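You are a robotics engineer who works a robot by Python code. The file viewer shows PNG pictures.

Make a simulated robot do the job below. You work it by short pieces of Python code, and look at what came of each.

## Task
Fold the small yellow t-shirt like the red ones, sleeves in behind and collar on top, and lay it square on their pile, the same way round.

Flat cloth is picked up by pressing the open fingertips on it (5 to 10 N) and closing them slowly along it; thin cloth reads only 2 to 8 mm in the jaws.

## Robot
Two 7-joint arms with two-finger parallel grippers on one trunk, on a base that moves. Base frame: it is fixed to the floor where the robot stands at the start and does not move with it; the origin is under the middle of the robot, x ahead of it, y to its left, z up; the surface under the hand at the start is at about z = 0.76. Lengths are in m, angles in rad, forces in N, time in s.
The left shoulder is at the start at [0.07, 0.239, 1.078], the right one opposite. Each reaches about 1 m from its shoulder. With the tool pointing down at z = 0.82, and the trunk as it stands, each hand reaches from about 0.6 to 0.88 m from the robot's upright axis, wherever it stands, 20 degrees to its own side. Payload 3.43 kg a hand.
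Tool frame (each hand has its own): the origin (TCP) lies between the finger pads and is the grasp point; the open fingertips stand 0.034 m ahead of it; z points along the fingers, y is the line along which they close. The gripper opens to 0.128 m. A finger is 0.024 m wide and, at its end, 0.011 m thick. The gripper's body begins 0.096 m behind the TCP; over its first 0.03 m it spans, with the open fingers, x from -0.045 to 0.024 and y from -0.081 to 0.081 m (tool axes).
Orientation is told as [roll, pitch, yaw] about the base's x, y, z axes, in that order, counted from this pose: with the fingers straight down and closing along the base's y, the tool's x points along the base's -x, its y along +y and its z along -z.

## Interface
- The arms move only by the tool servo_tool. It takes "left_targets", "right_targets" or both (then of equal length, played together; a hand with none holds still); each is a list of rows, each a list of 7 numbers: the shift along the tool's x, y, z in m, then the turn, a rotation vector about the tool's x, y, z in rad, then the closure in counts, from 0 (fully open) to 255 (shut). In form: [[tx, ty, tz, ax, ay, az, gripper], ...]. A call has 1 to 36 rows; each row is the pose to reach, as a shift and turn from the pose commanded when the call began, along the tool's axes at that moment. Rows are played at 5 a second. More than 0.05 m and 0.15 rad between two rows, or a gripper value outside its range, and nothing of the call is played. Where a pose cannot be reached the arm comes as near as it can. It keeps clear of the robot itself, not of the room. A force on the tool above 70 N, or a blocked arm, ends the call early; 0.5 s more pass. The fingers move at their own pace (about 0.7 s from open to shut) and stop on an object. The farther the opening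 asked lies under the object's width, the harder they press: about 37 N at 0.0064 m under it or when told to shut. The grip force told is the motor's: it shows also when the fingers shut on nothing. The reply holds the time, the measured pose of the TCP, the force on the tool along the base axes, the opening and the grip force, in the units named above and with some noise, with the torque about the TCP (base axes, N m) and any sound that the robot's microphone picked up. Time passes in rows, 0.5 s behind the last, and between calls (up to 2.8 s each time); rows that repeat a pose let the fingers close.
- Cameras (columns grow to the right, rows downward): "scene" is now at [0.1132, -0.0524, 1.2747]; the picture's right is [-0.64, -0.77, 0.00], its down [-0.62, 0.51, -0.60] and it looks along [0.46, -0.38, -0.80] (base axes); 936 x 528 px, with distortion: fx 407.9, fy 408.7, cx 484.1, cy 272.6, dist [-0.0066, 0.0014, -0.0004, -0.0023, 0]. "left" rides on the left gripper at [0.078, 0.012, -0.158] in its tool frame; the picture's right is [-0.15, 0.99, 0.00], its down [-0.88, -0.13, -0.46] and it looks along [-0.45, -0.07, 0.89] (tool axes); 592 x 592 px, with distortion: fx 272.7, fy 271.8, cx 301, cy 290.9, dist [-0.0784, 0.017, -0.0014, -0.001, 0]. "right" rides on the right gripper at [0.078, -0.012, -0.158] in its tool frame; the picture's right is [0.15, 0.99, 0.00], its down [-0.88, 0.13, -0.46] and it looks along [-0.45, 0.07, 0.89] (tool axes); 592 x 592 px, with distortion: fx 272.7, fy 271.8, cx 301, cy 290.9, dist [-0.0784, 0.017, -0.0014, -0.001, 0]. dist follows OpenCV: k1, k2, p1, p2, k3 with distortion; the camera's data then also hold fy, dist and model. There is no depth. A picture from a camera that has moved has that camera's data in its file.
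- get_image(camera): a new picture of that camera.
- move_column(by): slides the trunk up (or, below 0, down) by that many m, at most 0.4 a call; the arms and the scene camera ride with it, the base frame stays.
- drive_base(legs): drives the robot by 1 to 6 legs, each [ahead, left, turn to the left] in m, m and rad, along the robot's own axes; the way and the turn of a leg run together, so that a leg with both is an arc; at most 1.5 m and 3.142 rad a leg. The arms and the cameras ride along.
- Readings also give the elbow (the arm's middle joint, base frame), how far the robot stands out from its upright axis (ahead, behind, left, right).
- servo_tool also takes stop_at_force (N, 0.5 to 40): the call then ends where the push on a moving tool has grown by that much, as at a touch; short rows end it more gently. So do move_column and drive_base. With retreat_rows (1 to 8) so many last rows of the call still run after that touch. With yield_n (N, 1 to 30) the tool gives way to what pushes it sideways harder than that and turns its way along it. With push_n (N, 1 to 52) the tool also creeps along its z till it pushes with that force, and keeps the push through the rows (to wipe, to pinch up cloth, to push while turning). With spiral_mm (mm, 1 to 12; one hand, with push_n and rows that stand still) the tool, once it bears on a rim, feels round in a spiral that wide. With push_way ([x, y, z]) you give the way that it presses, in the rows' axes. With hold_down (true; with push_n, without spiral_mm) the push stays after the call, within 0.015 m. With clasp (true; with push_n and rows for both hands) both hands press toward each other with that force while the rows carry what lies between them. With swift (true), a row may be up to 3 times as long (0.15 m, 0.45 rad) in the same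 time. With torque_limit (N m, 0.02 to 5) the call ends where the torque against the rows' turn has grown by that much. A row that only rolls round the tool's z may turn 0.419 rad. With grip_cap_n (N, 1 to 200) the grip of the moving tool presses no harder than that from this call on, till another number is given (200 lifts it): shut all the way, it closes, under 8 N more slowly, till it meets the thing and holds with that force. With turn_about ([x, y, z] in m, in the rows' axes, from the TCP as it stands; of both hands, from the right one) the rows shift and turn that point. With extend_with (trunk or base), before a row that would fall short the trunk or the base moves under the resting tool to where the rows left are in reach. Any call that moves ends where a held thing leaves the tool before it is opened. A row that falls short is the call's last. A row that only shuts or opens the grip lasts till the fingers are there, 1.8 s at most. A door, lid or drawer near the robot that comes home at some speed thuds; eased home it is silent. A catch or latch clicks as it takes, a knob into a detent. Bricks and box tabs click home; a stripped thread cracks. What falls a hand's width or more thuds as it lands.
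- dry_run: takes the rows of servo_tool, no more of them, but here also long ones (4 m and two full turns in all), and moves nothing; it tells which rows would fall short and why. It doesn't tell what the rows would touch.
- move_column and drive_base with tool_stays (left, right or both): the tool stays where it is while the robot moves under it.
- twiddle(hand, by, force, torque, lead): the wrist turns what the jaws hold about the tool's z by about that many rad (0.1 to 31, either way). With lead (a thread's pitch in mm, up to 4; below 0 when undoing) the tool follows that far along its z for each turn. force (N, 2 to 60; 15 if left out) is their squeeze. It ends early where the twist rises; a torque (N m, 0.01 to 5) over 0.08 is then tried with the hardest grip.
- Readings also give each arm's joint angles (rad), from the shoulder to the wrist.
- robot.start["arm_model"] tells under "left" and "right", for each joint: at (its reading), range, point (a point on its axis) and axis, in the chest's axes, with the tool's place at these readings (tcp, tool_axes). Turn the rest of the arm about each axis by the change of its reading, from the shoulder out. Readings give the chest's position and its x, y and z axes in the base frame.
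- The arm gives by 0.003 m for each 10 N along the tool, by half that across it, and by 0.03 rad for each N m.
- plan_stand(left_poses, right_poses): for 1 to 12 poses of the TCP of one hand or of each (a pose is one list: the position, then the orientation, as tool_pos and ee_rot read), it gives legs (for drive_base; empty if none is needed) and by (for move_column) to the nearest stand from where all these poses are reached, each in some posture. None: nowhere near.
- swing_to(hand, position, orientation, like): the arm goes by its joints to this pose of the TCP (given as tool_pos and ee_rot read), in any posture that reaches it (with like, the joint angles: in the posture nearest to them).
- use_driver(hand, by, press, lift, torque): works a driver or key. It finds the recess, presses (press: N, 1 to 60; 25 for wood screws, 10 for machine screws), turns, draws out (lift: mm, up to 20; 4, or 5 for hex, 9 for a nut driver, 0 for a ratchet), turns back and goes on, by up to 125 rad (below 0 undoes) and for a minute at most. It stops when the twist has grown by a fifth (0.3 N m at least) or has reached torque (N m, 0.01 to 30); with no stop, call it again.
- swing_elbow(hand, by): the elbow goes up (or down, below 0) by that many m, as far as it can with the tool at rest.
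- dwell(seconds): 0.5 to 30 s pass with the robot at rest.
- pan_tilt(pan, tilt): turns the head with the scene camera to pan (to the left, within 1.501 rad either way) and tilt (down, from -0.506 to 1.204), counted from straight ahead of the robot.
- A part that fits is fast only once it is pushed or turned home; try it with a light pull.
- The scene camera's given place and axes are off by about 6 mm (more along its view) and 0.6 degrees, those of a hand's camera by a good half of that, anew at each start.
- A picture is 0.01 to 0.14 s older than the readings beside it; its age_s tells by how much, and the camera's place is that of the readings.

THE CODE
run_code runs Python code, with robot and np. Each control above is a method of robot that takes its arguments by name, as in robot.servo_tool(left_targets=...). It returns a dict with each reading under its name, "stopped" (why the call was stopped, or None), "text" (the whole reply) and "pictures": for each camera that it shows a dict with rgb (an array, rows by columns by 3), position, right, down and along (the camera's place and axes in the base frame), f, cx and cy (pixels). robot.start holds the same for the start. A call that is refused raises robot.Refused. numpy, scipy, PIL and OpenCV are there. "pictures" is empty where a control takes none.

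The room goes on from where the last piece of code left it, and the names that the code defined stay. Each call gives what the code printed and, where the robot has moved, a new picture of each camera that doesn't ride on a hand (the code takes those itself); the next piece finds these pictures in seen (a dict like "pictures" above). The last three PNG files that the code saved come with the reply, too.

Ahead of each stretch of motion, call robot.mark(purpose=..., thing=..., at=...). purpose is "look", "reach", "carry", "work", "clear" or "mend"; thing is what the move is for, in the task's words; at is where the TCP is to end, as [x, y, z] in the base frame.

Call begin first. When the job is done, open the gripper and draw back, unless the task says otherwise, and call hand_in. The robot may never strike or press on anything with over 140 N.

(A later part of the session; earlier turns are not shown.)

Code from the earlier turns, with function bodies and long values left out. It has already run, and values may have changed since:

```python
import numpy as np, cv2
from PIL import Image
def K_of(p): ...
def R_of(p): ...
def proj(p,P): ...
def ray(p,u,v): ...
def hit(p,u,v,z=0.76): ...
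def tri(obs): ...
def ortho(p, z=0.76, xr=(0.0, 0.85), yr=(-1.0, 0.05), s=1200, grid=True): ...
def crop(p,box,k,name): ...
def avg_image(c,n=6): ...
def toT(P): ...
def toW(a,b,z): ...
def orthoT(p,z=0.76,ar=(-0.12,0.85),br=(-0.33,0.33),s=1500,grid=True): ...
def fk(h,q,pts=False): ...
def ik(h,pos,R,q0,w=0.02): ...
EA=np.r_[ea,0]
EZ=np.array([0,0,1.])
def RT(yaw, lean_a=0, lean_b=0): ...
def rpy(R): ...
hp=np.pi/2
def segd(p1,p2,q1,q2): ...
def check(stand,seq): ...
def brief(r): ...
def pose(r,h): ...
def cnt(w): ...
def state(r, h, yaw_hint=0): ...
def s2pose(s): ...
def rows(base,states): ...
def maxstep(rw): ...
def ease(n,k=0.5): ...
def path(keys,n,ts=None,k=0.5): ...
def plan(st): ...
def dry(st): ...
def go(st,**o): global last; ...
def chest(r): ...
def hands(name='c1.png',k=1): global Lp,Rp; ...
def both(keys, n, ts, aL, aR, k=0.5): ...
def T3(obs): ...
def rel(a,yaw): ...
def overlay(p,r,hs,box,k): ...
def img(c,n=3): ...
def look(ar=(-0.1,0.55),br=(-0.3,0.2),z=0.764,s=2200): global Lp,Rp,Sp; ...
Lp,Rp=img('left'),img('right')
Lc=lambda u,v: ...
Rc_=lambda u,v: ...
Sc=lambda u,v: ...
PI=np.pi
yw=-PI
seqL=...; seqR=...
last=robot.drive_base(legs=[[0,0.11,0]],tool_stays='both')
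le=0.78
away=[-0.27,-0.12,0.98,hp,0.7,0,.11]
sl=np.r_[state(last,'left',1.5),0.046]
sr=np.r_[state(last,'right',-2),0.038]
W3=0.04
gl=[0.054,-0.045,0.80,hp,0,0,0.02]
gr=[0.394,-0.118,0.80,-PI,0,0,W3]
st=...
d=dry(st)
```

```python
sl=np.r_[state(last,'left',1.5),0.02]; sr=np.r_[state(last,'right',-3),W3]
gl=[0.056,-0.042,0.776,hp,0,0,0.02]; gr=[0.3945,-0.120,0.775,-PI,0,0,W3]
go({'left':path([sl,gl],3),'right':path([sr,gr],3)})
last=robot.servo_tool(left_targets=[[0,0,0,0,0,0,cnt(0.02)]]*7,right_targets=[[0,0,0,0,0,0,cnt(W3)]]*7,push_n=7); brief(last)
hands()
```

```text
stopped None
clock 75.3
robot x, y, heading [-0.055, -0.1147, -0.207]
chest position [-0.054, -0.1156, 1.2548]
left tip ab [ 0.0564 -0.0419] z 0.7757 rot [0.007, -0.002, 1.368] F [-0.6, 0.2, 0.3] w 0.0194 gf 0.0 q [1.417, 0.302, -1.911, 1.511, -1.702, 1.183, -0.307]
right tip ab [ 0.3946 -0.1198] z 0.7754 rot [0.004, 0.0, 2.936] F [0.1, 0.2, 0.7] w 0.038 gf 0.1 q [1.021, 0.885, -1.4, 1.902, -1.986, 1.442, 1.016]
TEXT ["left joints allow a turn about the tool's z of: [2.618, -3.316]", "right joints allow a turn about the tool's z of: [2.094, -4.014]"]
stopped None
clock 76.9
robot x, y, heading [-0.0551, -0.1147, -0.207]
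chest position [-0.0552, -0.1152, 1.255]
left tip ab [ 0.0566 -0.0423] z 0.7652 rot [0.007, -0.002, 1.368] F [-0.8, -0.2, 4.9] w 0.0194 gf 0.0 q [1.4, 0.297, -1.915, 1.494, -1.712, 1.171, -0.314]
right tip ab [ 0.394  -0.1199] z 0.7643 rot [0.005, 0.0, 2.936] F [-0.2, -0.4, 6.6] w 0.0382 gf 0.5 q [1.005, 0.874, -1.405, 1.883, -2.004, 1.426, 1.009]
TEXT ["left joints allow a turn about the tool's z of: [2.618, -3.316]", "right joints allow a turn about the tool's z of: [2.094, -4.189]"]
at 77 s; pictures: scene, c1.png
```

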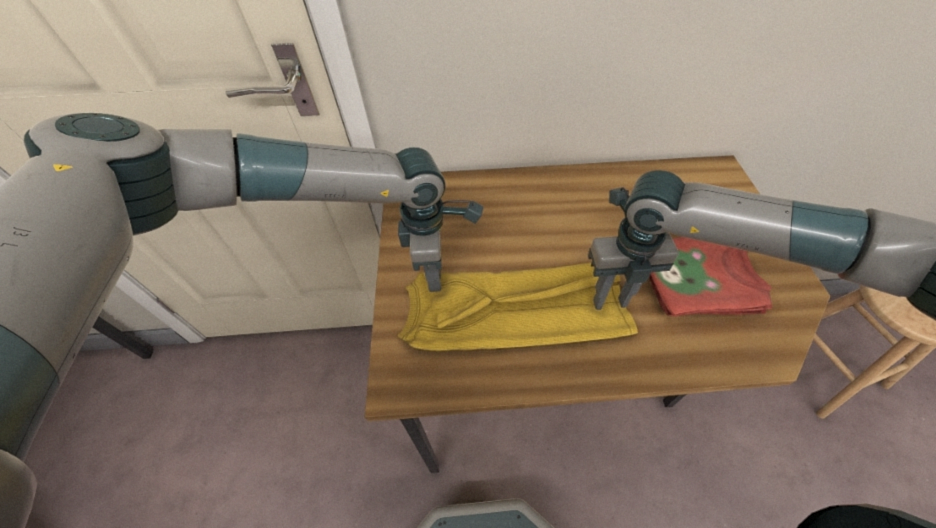

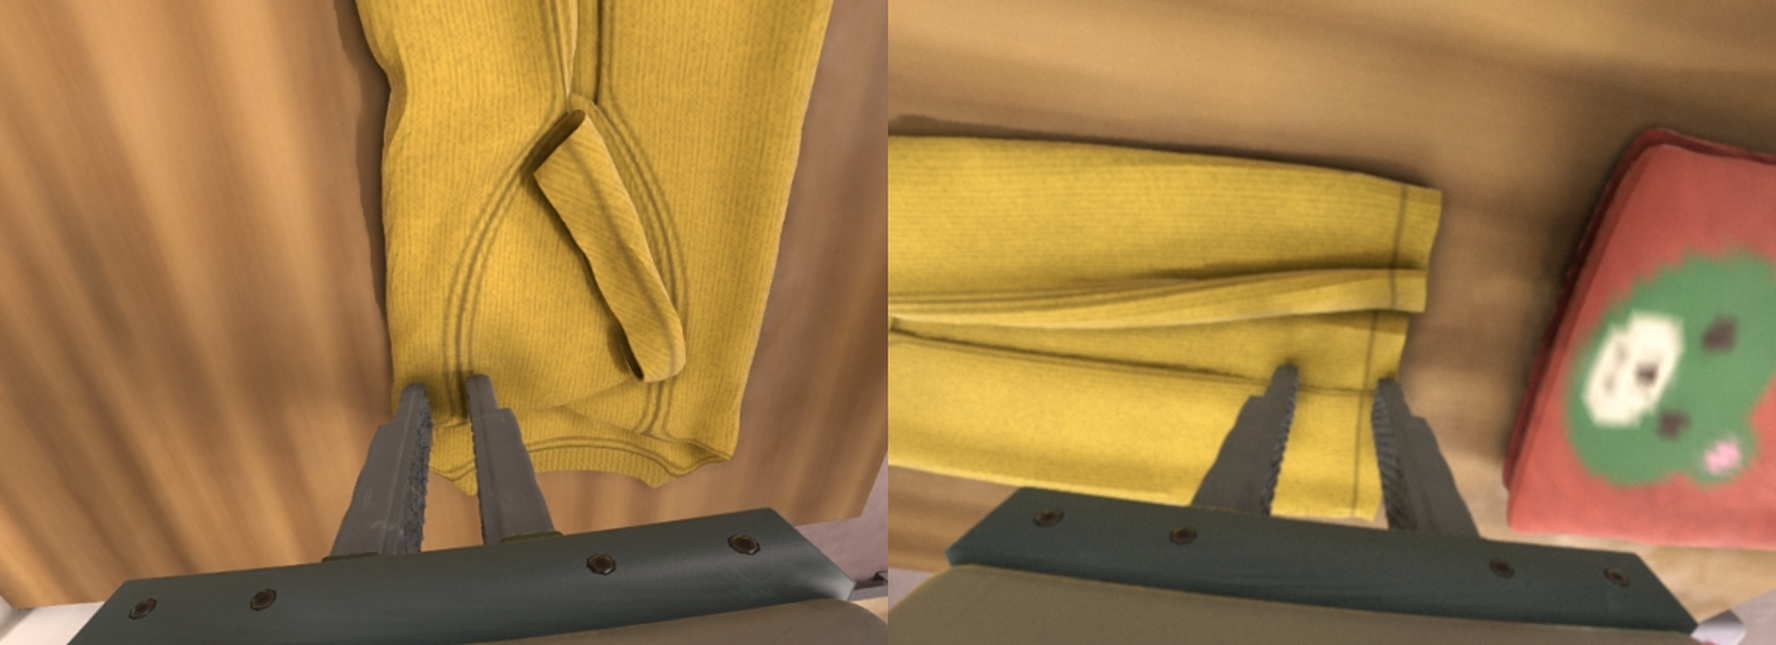

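```python
Rr_=pose(last,'right')[1]; print(Rr_[:,1]@EA)
robot.mark(purpose='work',thing='yellow t-shirt, pinch the hem',at=toW(0.388,-0.12,0.798).tolist())
ws=np.linspace(W3,0,9)[1:]
cr=[[0,-0.007*(i+1)/8,0,0,0,0,cnt(w)] for i,w in enumerate(ws)]+[[0,-0.007,0,0,0,0,255]]*2
last=robot.servo_tool(left_targets=[[0,0,0,0,0,0,cnt(0.02)]]*len(cr),right_targets=cr,push_n=7); brief(last)
look()
Image.fromarray(np.hstack([orthoT(Lp,0.768,(-0.03,0.32),(-0.25,0.05),2400),orthoT(Rp,0.768,(0.18,0.50),(-0.25,0.05),2400)])).save('c3.png')
```

```text
0.9999822733134522
stopped None
clock 85.4
robot x, y, heading [-0.0551, -0.1147, -0.207]
chest position [-0.0555, -0.1152, 1.2548]
left tip ab [ 0.0567 -0.0422] z 0.7649 rot [0.007, -0.002, 1.367] F [-1.3, 0.6, 6.9] w 0.0192 gf 0.0 q [1.398, 0.297, -1.913, 1.491, -1.712, 1.173, -0.316]
right tip ab [ 0.3867 -0.1196] z 0.7644 rot [0.007, 0.003, 2.941] F [-1.2, -1.1, 6.6] w 0.0066 gf 16.8 q [1.005, 0.86, -1.403, 1.887, -2.012, 1.435, 1.021]
TEXT ["left joints allow a turn about the tool's z of: [2.618, -3.316]", "right joints allow a turn about the tool's z of: [2.094, -4.189]"]
at 85 s; pictures: scene, c1.png, c2.png, c3.png
```

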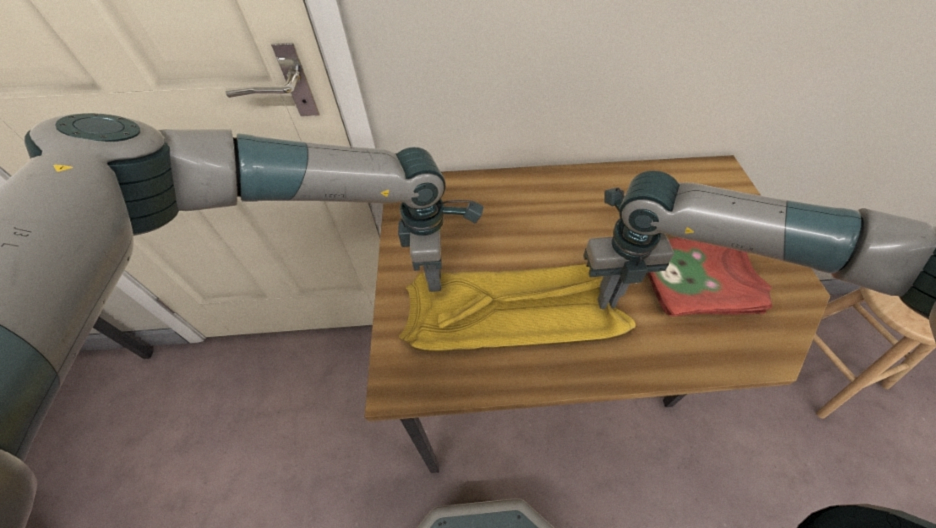

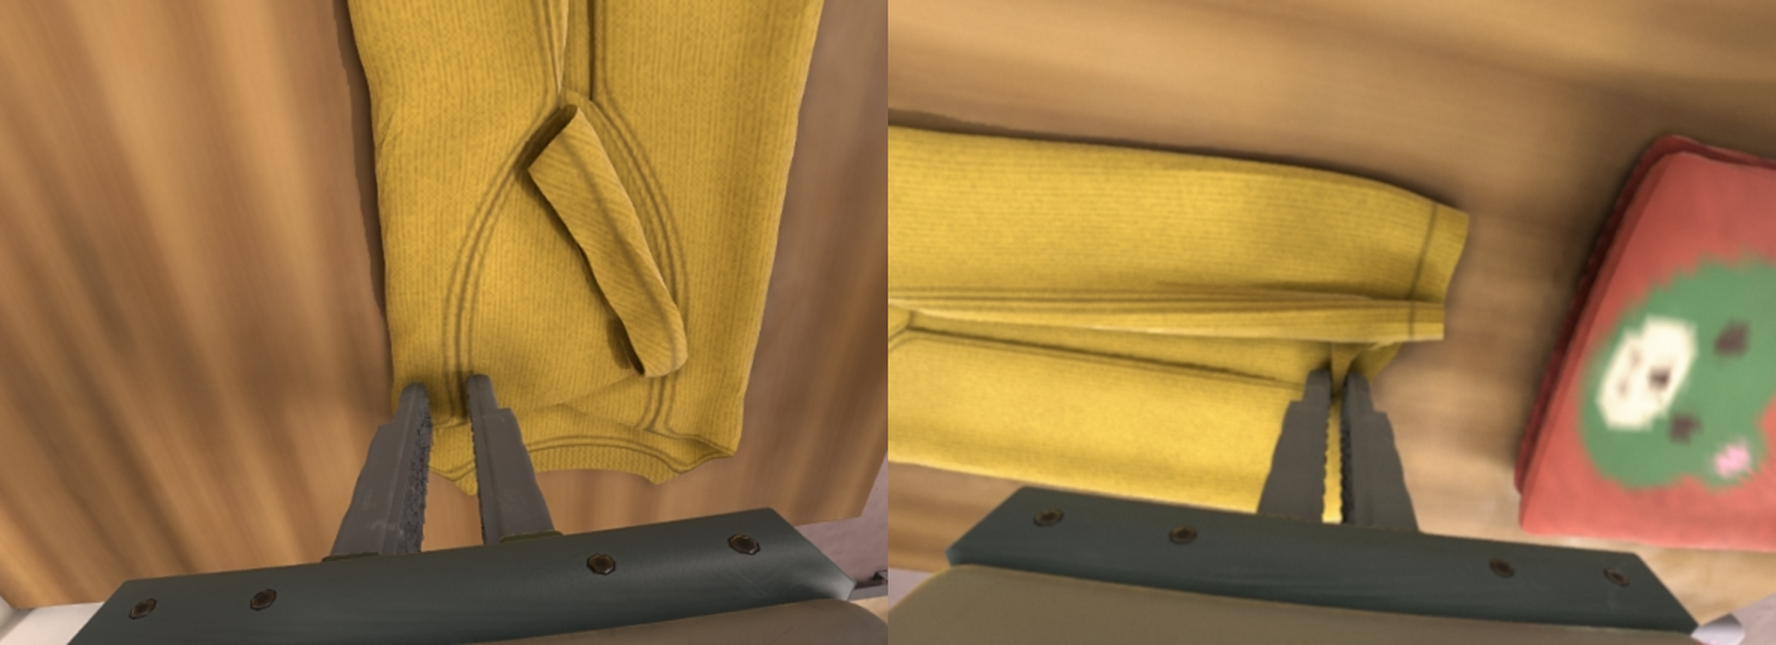

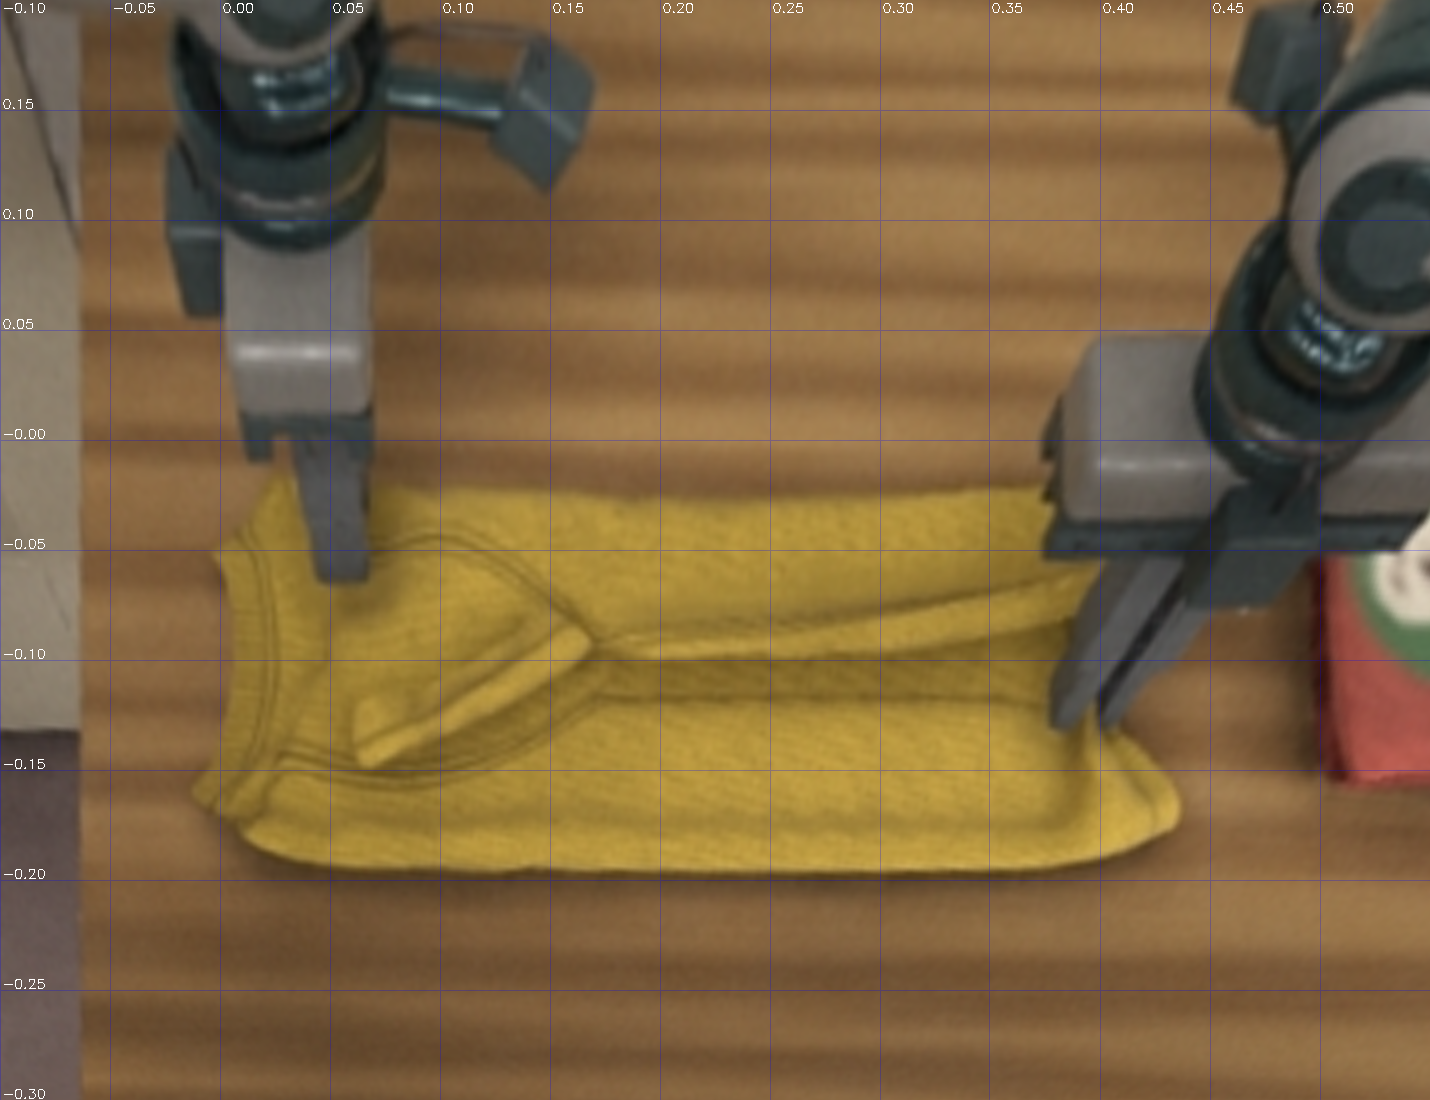

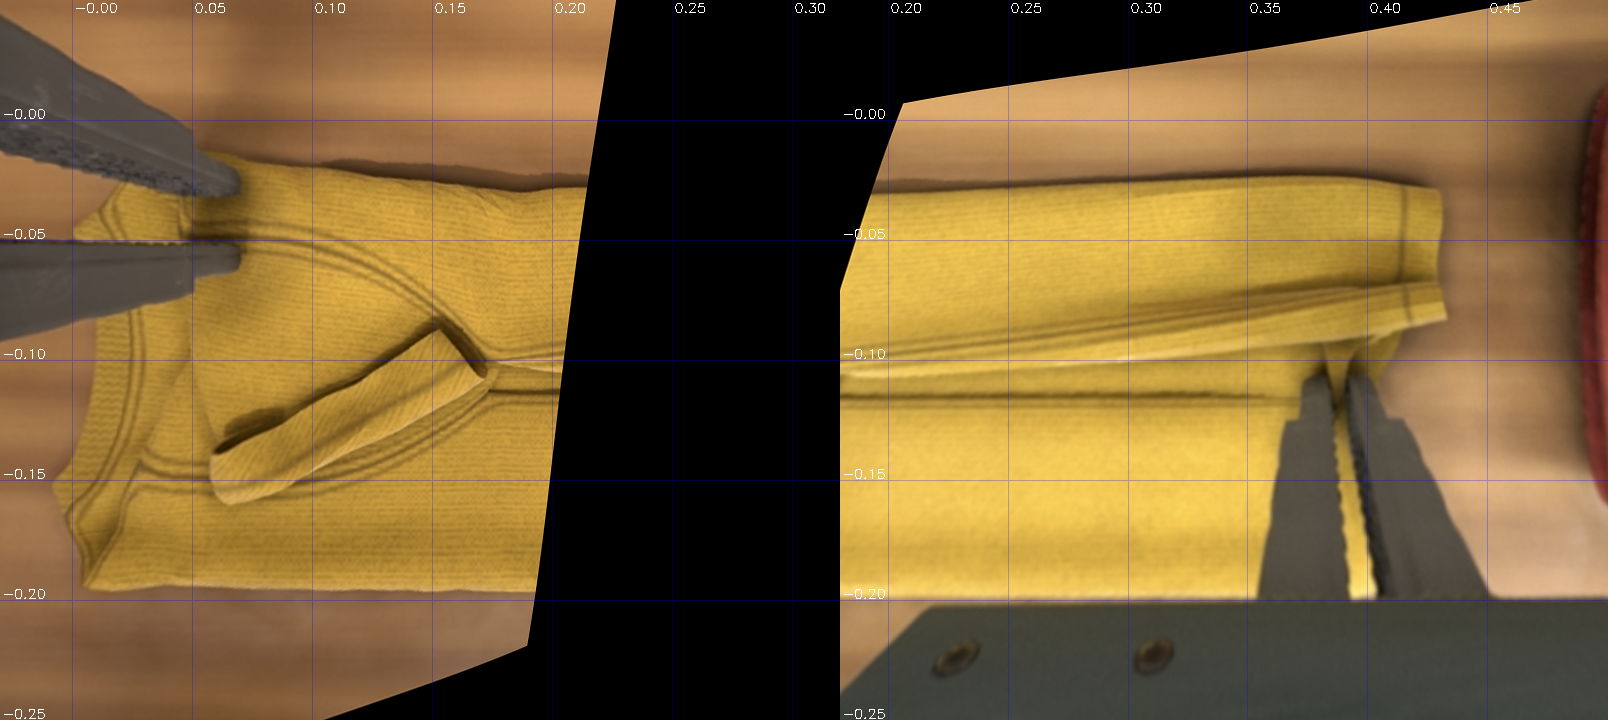

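```python
sl=np.r_[state(last,'left',1.5),0.02]
gl=[0.200,-0.112,0.783,hp,0.9,0,0.11]
stl=path([sl,[0.062,-0.046,0.80,hp,0.08,0,0.025],[0.13,-0.09,0.825,hp,0.5,0,0.085],[0.19,-0.111,0.805,hp,0.84,0,0.11],gl],13,[0,0.18,0.52,0.84,1],0.4)
rl=rows(pose(last,'left'),stl); print(maxstep(rl))
rr=[[0,0,0,0,0,0,255]]*len(rl)
d=robot.dry_run(left_targets=rl,right_targets=rr); print(d['text'])
if 'every row' in d['text']:
    robot.mark(purpose='reach',thing='yellow t-shirt, hold it at half length',at=s2pose([0.2,-0.112,0.775,hp,0.9,0])[0].tolist())
    last=robot.servo_tool(left_targets=rl,right_targets=rr); brief(last)
    pw=(pose(last,'left')[1].T@(-EZ)).tolist()
    last=robot.servo_tool(left_targets=[[0,0,0,0,0,0,cnt(0.11)]]*6,push_n=4,push_way=pw); brief(last)
    look()
```

```text
(np.float64(0.0243), np.float64(0.132), np.float64(0.132))
every row is in reach
stopped None
clock 88.6
robot x, y, heading [-0.055, -0.1147, -0.205]
chest position [-0.0551, -0.1146, 1.2539]
left tip ab [ 0.1992 -0.1121] z 0.7802 rot [-0.002, 0.901, 1.36] F [0.0, -0.6, 0.4] w 0.1092 gf 0.0 q [1.031, 0.499, -1.63, 1.658, -1.532, 0.504, -0.71]
right tip ab [ 0.3869 -0.1196] z 0.7643 rot [0.007, 0.003, 2.941] F [-1.5, -0.5, 7.5] w 0.0066 gf 16.5 q [1.005, 0.862, -1.403, 1.888, -2.009, 1.435, 1.019]
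TEXT ["left joints allow a turn about the tool's z of: [2.269, -6.109]", "right joints allow a turn about the tool's z of: [2.094, -4.189]"]
stopped None
clock 90.0
robot x, y, heading [-0.055, -0.1147, -0.205]
chest position [-0.0553, -0.1146, 1.254]
left tip ab [ 0.199  -0.1125] z 0.7742 rot [-0.003, 0.901, 1.358] F [0.0, -0.2, 2.6] w 0.1092 gf 0.1 q [1.021, 0.497, -1.628, 1.648, -1.527, 0.501, -0.726]
right tip ab [ 0.3869 -0.1196] z 0.7643 rot [0.007, 0.003, 2.941] F [-1.4, -0.8, 7.6] w 0.0066 gf 16.4 q [1.005, 0.862, -1.403, 1.887, -2.009, 1.435, 1.019]
TEXT ["left joints allow a turn about the tool's z of: [2.269, -5.934]"]
at 90 s; pictures: scene, c1.png, c2.png
```

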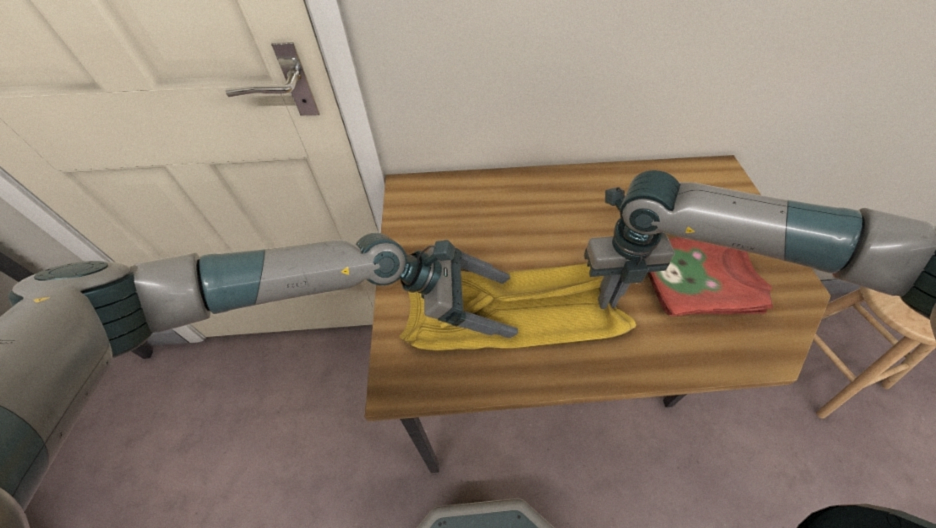

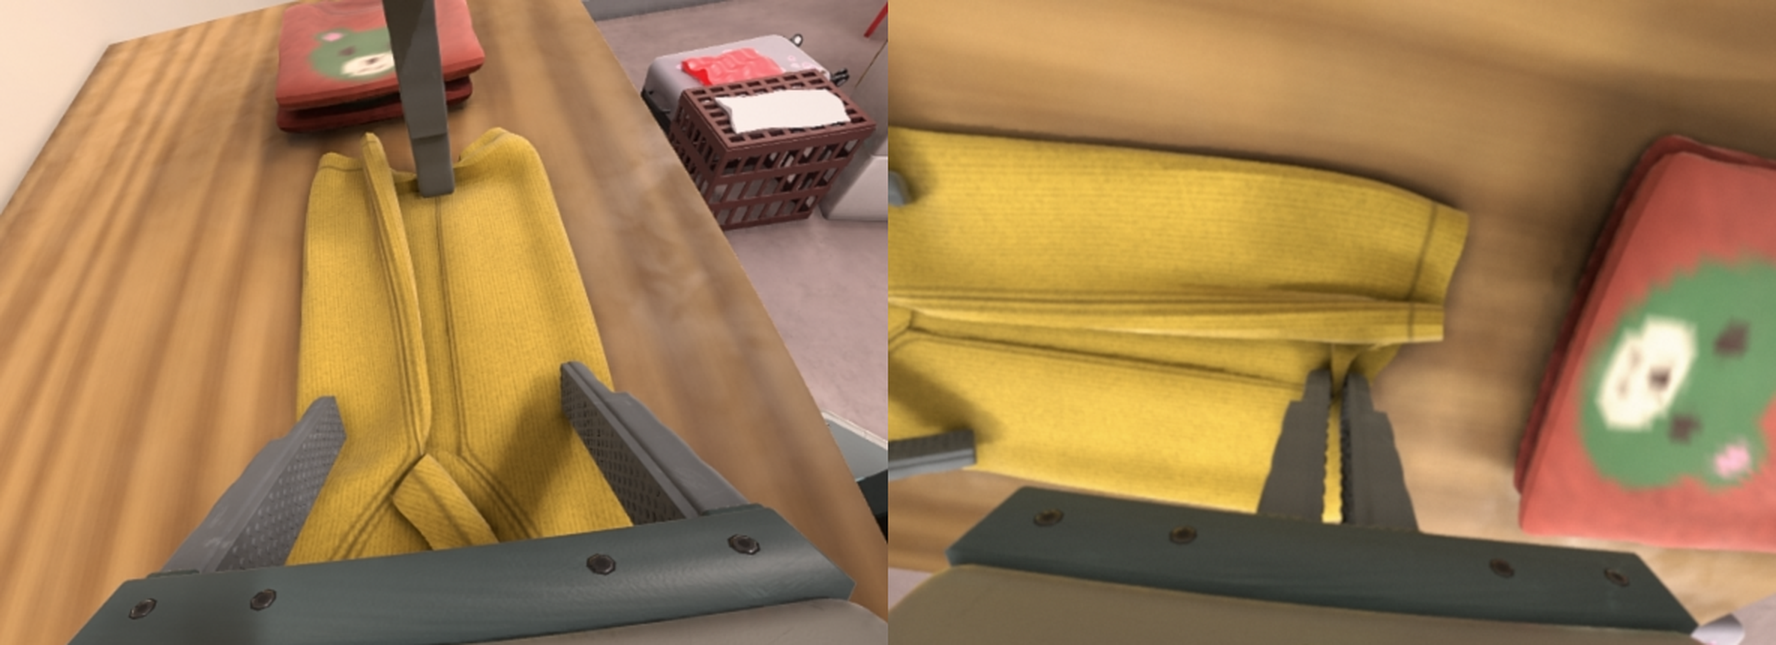

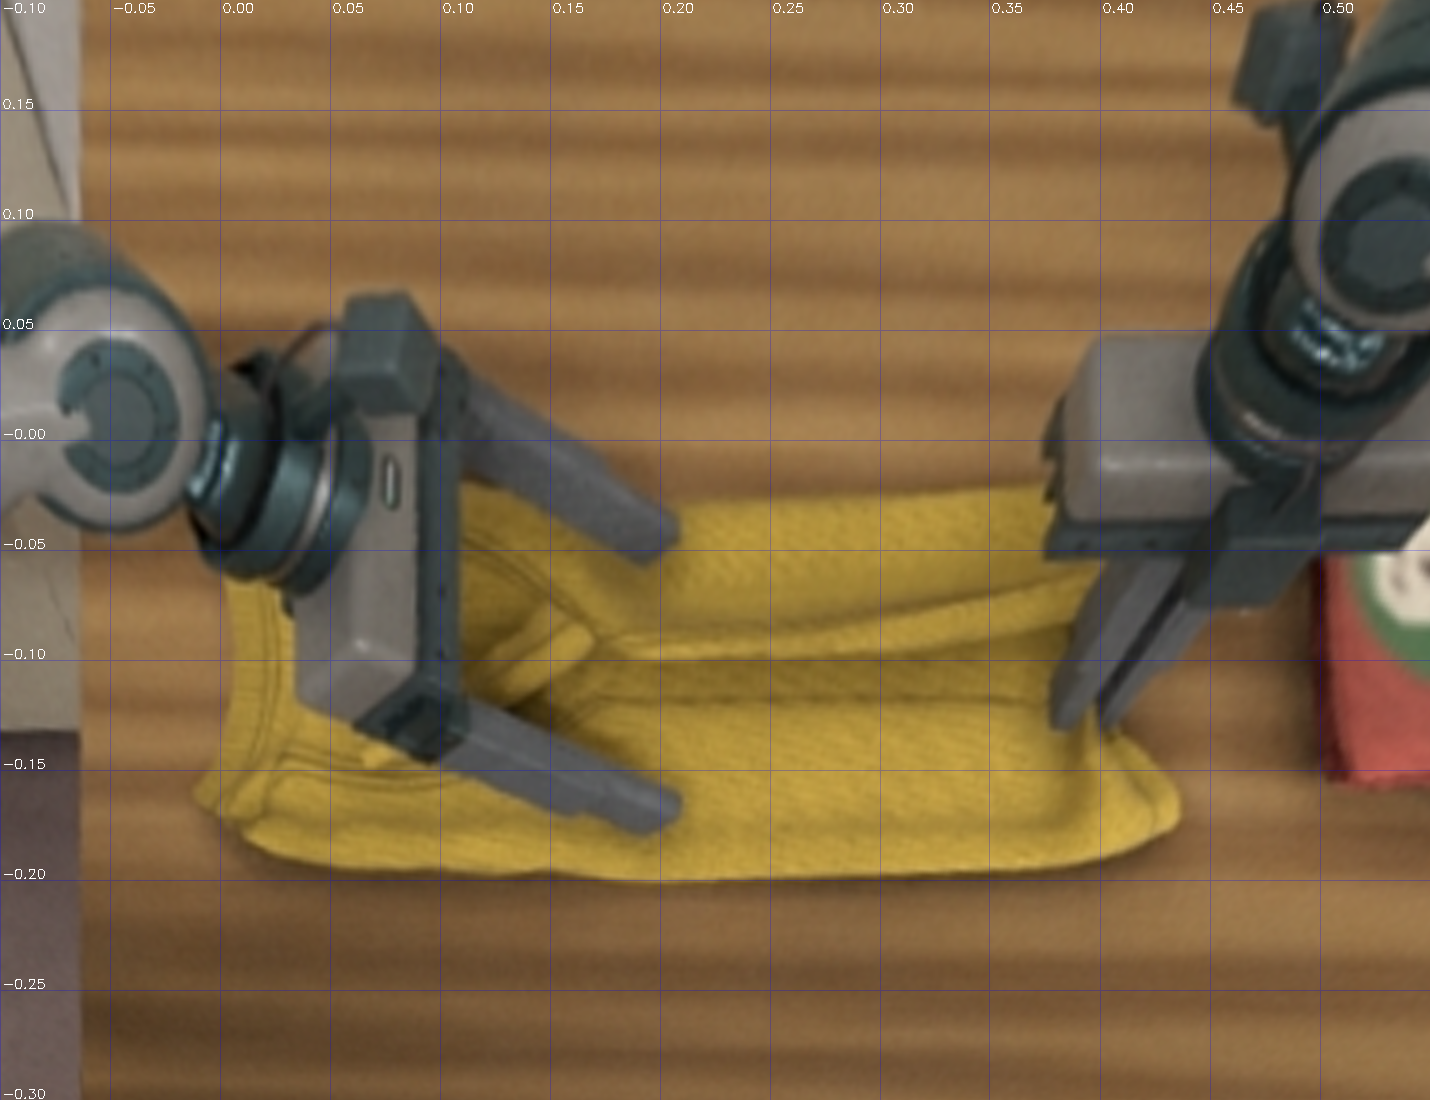

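```python
sr=np.r_[state(last,'right',-3),0]
Rk=[sr,[0.370,-0.12,0.826,-PI,-0.12,0,0],[0.326,-0.12,0.890,-PI,-0.2,0,0],[0.263,-0.12,0.929,-PI,-0.14,0,0],[0.195,-0.12,0.938,-PI,0,0,0]]
st={'right':path(Rk,14,[0,0.22,0.49,0.75,1],0.5)}
d=dry(st)
if 'every row' in d['text']:
    robot.mark(purpose='work',thing='yellow t-shirt, fold it in half',at=s2pose([0.056,-0.12,0.795,-PI,0.8,0])[0].tolist())
    go(st); look()
```

```text
{'right_targets': (np.float64(0.027), np.float64(0.037), np.float64(0.037))}
every row is in reach
stopped None
clock 94.1
robot x, y, heading [-0.055, -0.1147, -0.205]
chest position [-0.054, -0.1143, 1.2536]
left tip ab [ 0.1987 -0.1124] z 0.7740 rot [-0.002, 0.901, 1.359] F [-0.3, -0.3, 3.1] w 0.1092 gf 0.0 q [1.021, 0.497, -1.628, 1.649, -1.529, 0.499, -0.724]
right tip ab [ 0.1956 -0.1195] z 0.9357 rot [-0.005, 0.004, 2.927] F [-0.4, -0.7, -0.5] w 0.0064 gf 16.0 q [1.297, 0.492, -1.346, 1.976, -1.766, 1.742, 1.445]
TEXT ["right joints allow a turn about the tool's z of: [1.571, -4.363]"]
at 94 s; pictures: scene, c1.png, c2.png
```

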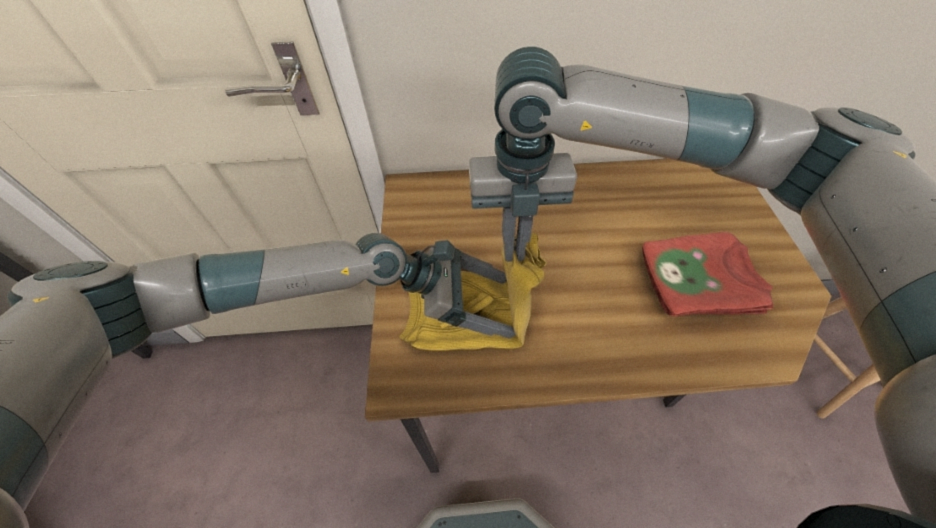

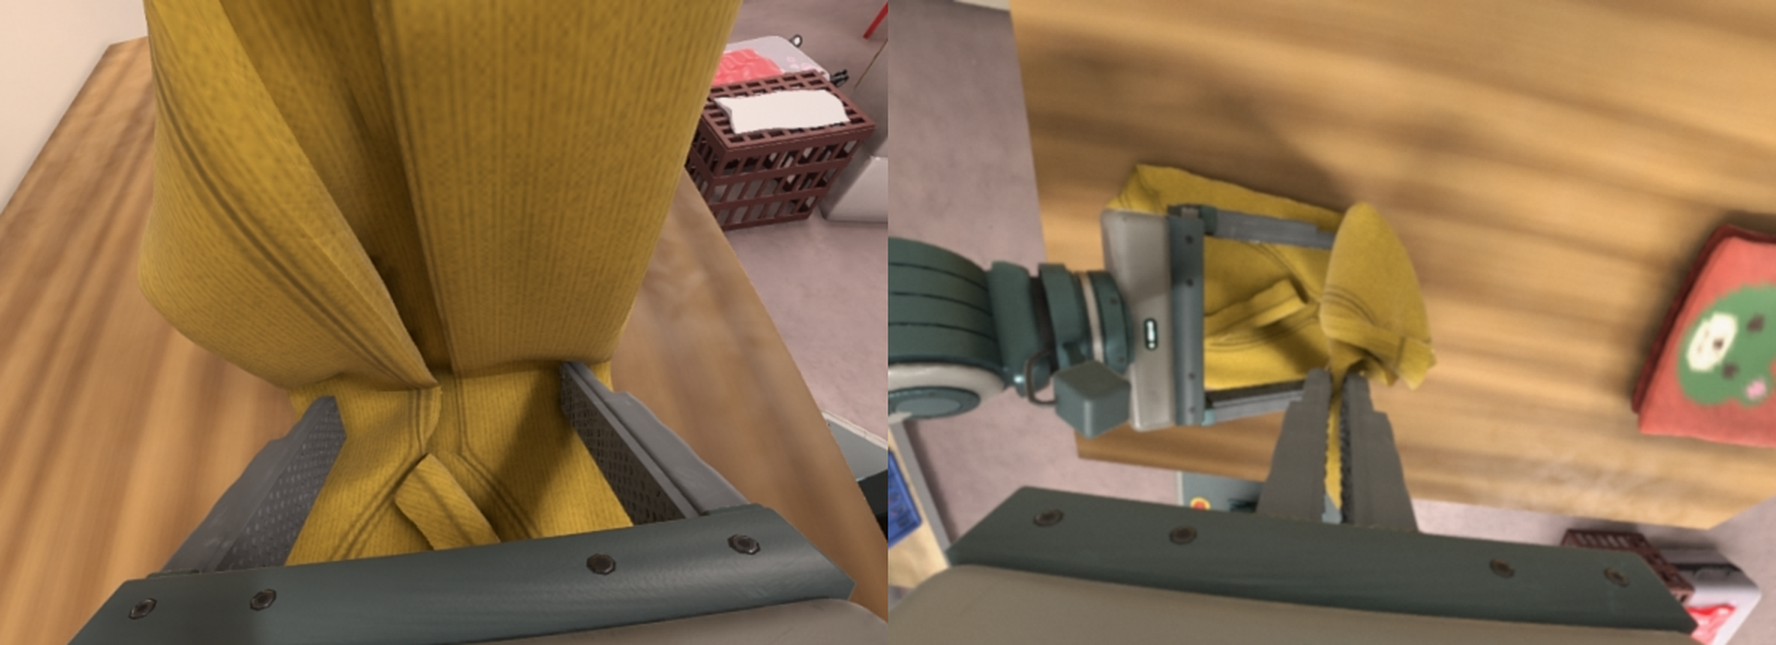

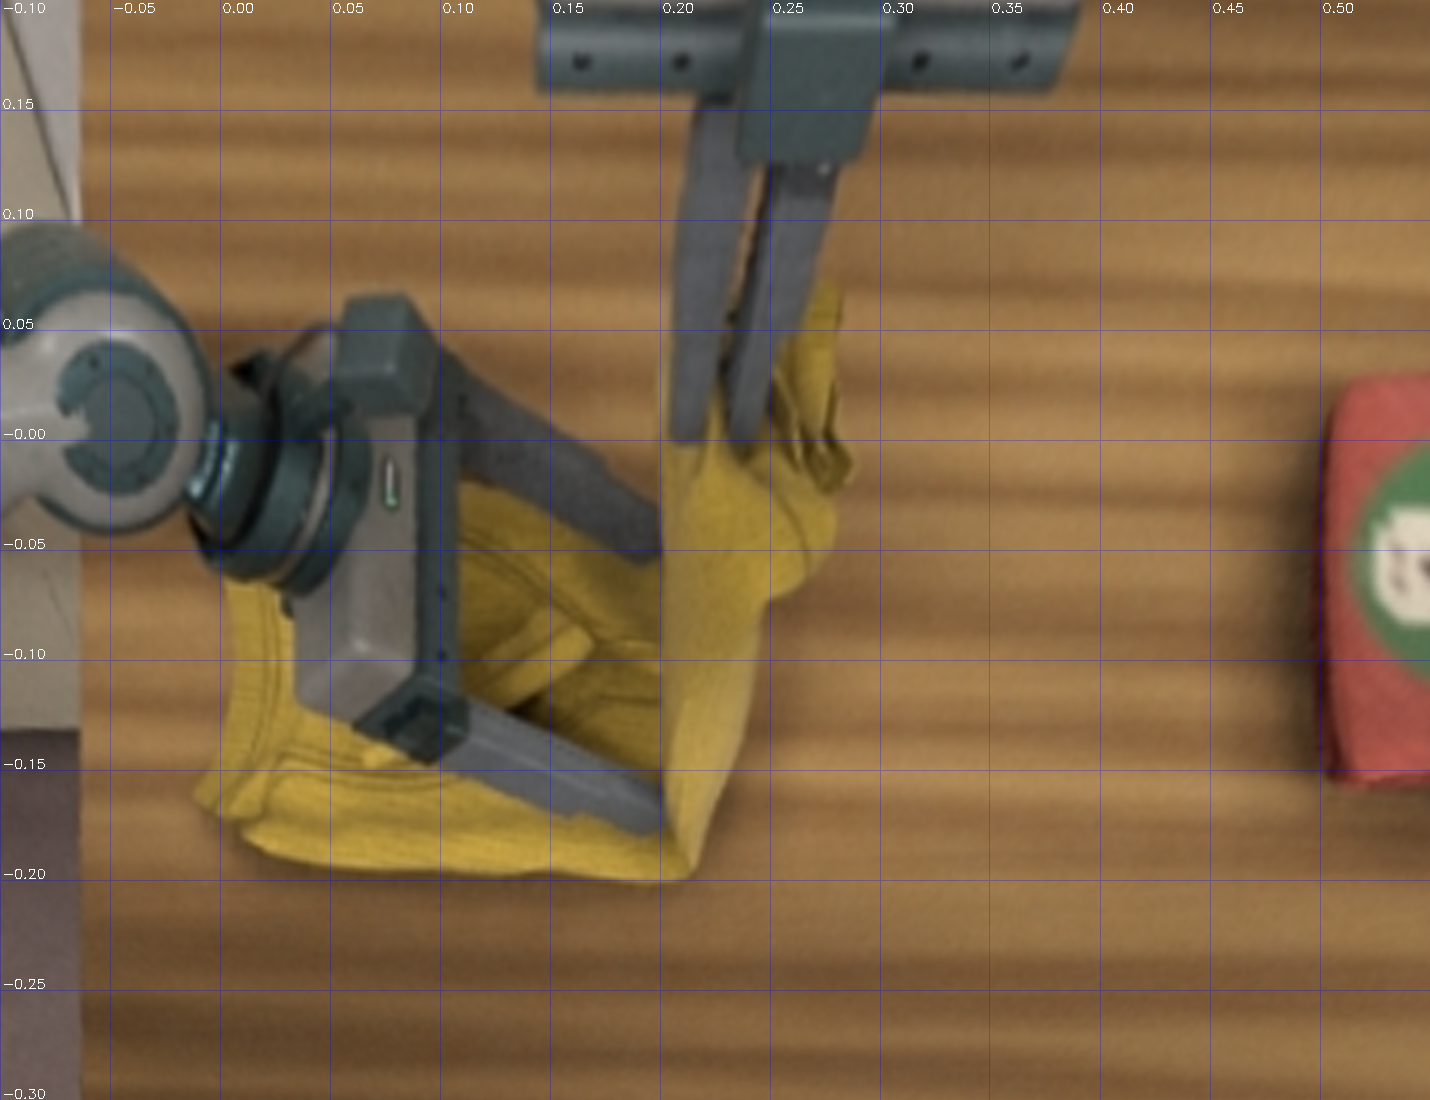

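```python
crop(Rp,(150,80,400,300),5,'c1.png'); crop(Sp,(470,210,590,360),8,'c2.png'); crop(Lp,(60,0,520,380),3,'c3.png')
for q in (Lp,Rp,Sp): print(toT(q['position']),q['position'][2])
print(T3([(Lp,140/1.5,265/1.5),(Rp,(1360-888)/1.5,205/1.5)]))
```

```text
[ 0.09541955 -0.12361413] 0.9542
[ 0.18565828 -0.04295428] 1.1283
[ 0.1155525  -0.51913298] 1.4491
(array([ 0.1977, -0.0315,  0.8814]), array([0.0007, 0.0007]))
at 94 s; pictures: c1.png, c2.png, c3.png
```

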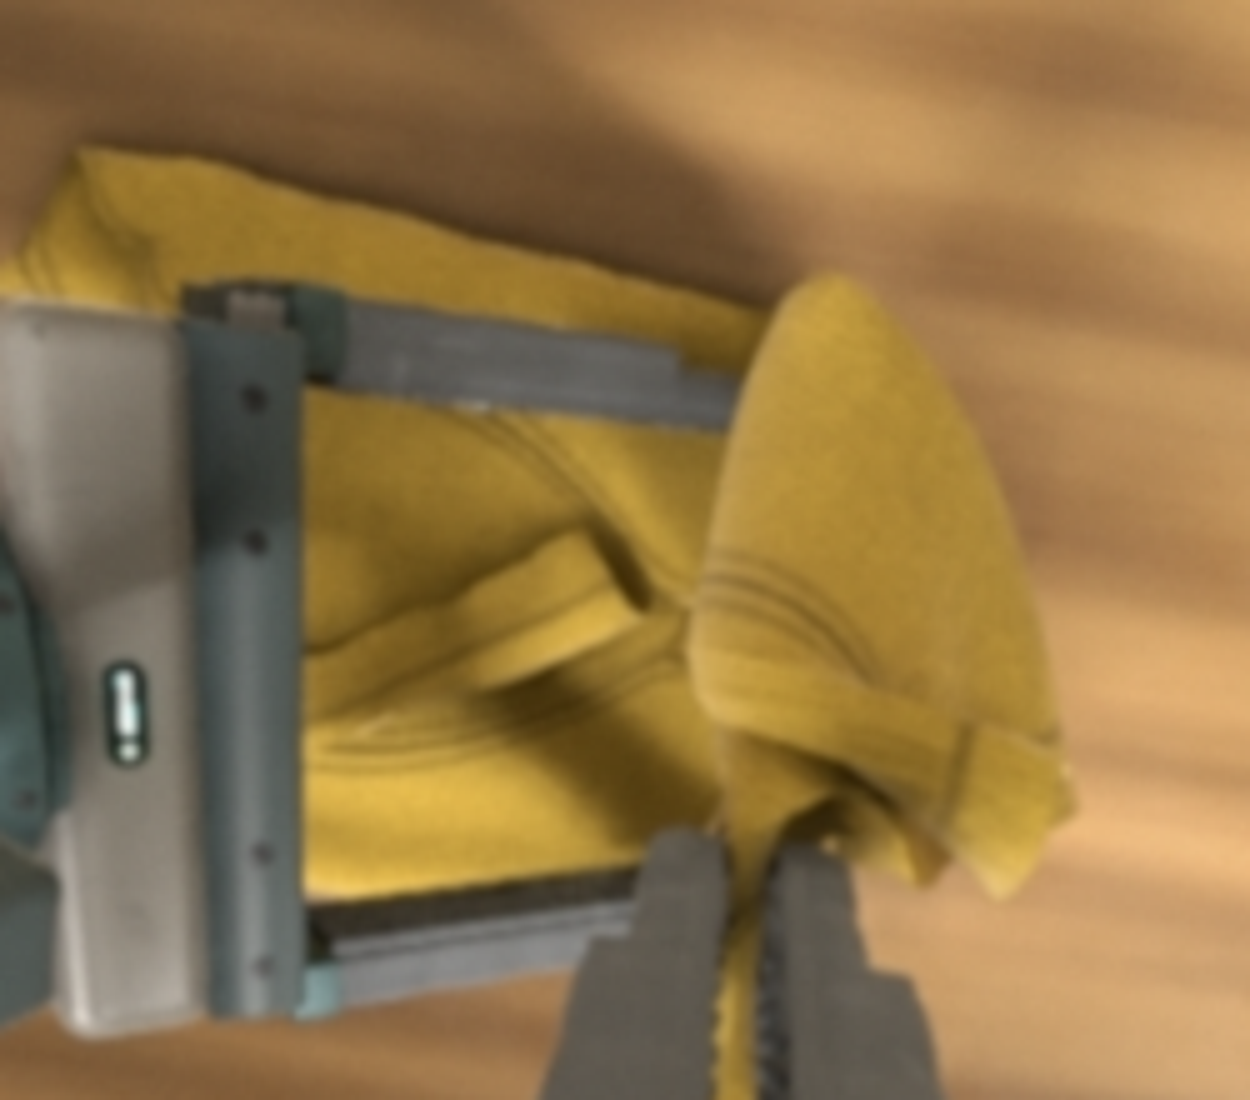

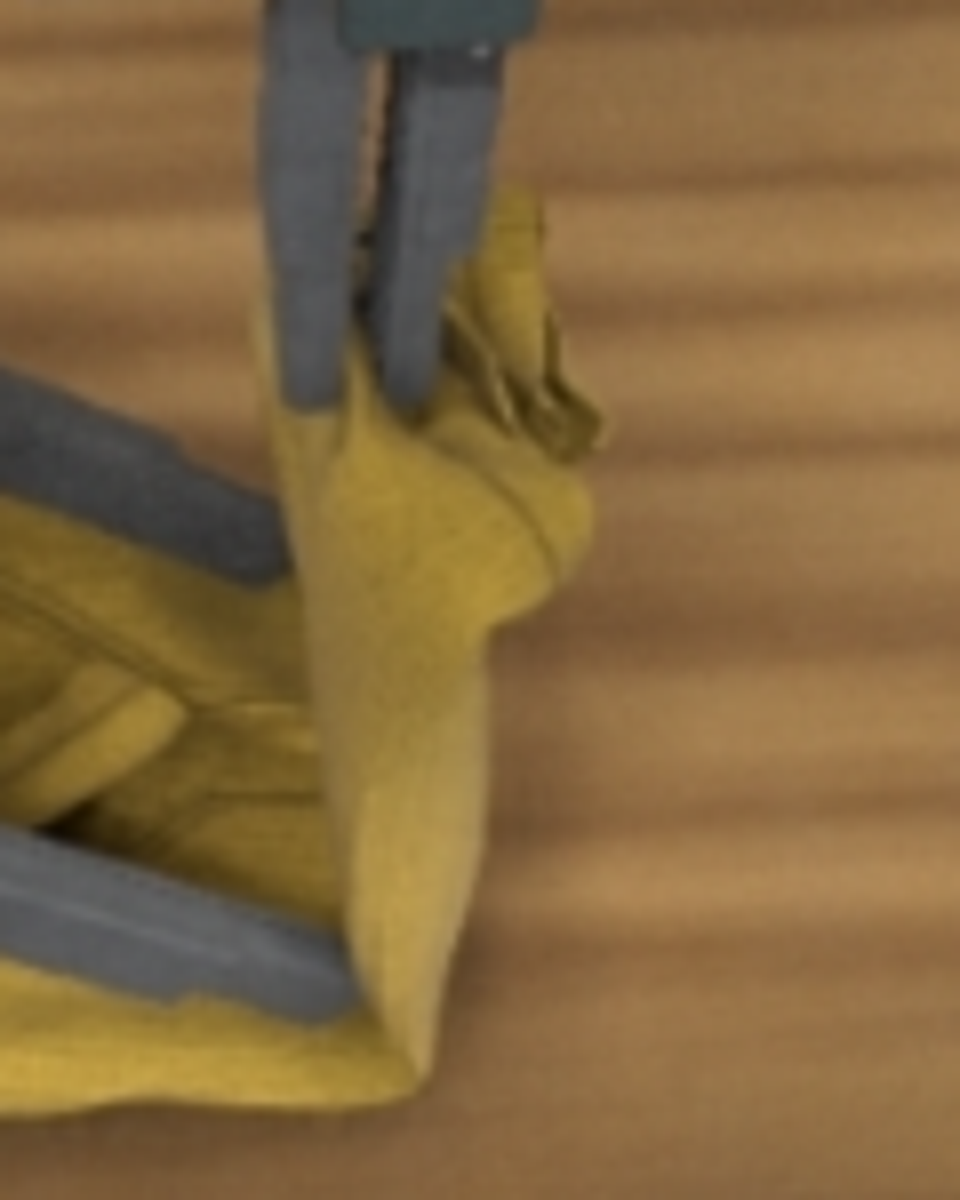

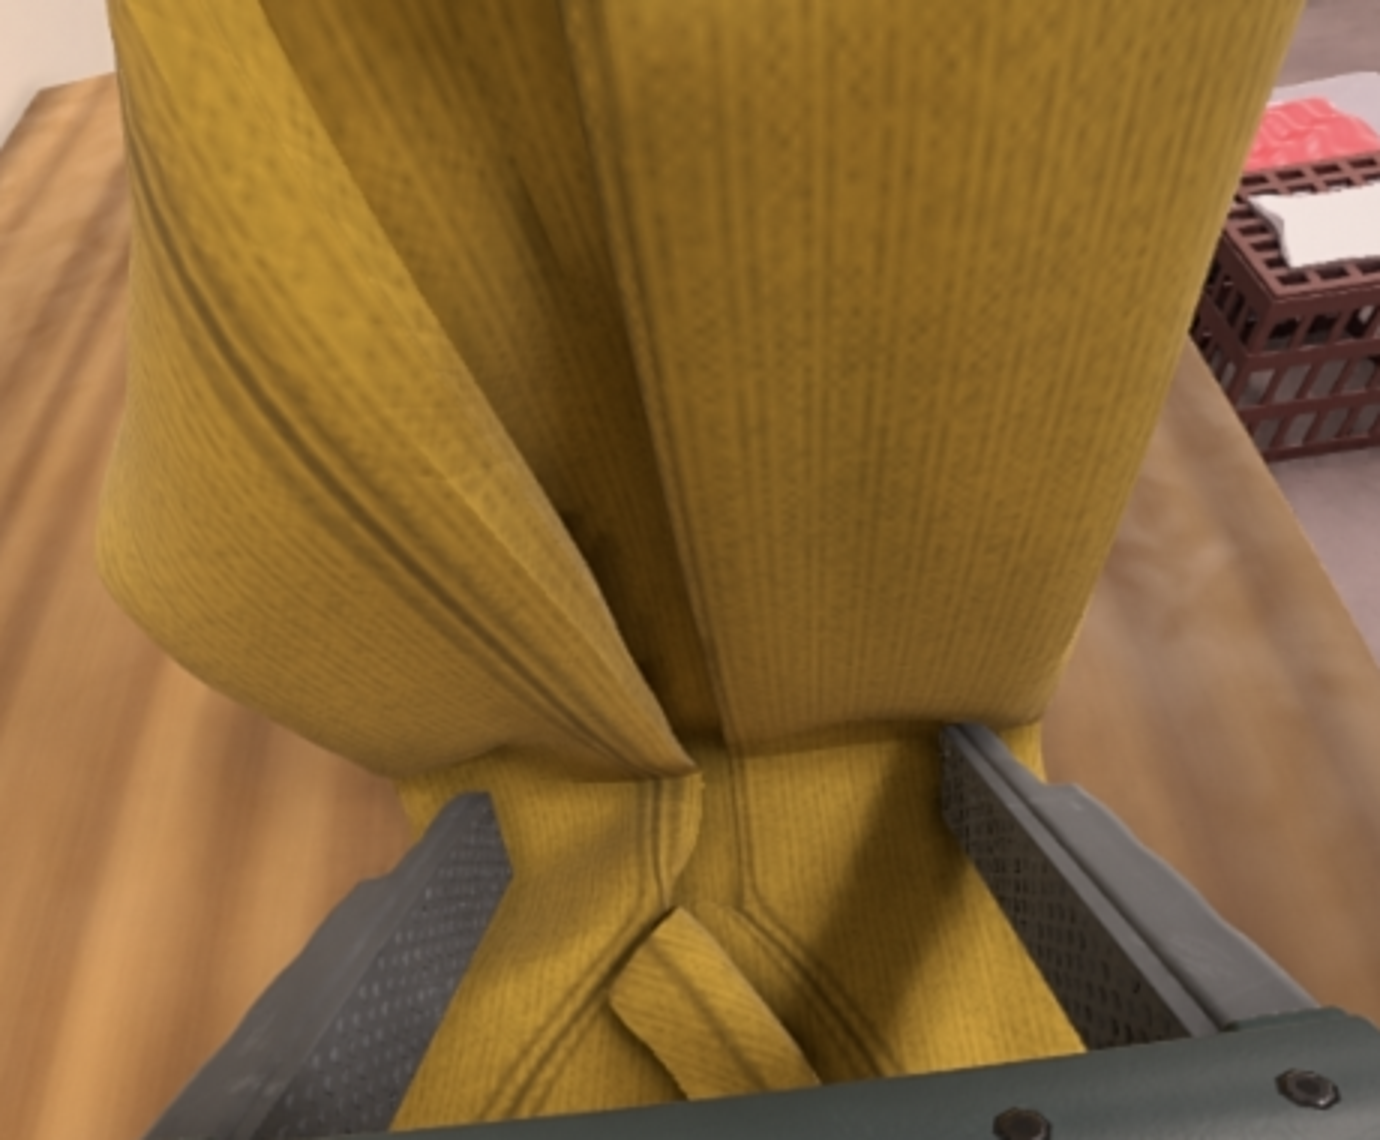

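```python
sl=np.r_[state(last,'left',1.5),0.11]; sr=np.r_[state(last,'right',-3),0]
away=[-0.33,-0.16,0.98,hp,0.7,0,.11]
def fold2(le):
    Lk=[sl,[0.18,-0.112,0.795,hp,0.9,0,0.11],[0.07,-0.112,0.852,hp,0.9,0,0.11],[-0.13,-0.13,0.925,hp,0.82,0,0.11],away,away]
    Rk=[sr,[0.190,-0.12,0.937,-PI,0.01,0,0],[0.165,-0.12,0.931,-PI,0.13,0,0],[0.115,-0.12,0.904,-PI,0.36*le,0,0],[0.068,-0.12,0.848,-PI,0.74*le,0,0],[0.054,-0.12,0.797,-PI,le,0,0]]
    ts=[0,0.1,0.28,0.52,0.78,1]
    return {'left':path(Lk,24,ts,0.3),'right':path(Rk,24,ts,0.3)}
for le in (1.2,1.05,0.9):
    print(le); d=dry(fold2(le))
```

```text
1.2
{'left_targets': (np.float64(0.05), np.float64(0.029), np.float64(0.029)), 'right_targets': (np.float64(0.0173), np.float64(0.088), np.float64(0.088))}
right hand would fall short: row 19, 20, 21, 22, 23, 24 (row 19: joint 2, 6 at its end (1 is at the shoulder); short by 0.011 m and 0.052 rad; no clear posture reaches the last pose from here; it does with the base 0.141 m ahead and 0.141 to the left; with extend_with the robot looks for a place from which the rows are in reach)
1.05
{'left_targets': (np.float64(0.05), np.float64(0.029), np.float64(0.029)), 'right_targets': (np.float64(0.0169), np.float64(0.077), np.float64(0.077))}
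right hand would fall short: row 20, 21, 22, 23, 24 (row 20: joint 2, 6 at its end (1 is at the shoulder); short by 0.003 m and 0.017 rad; no clear posture reaches the last pose from here; it does with the base 0.071 m ahead and 0.071 to the left and the trunk moved by -0.3; with extend_with the robot looks for a place from which the rows are in reach)
0.9
{'left_targets': (np.float64(0.05), np.float64(0.029), np.float64(0.029)), 'right_targets': (np.float64(0.0165), np.float64(0.067), np.float64(0.067))}
right hand would fall short: row 23, 24 (row 23: joint 2 at its end (1 is at the shoulder); short by 0.011 m and 0.035 rad; no clear posture reaches the last pose from here; it does with the base 0.1 m ahead and 0.0 to the left and the trunk moved by -0.15; with extend_with the robot looks for a place from which the rows are in reach)
at 94 s; pictures: scene
```

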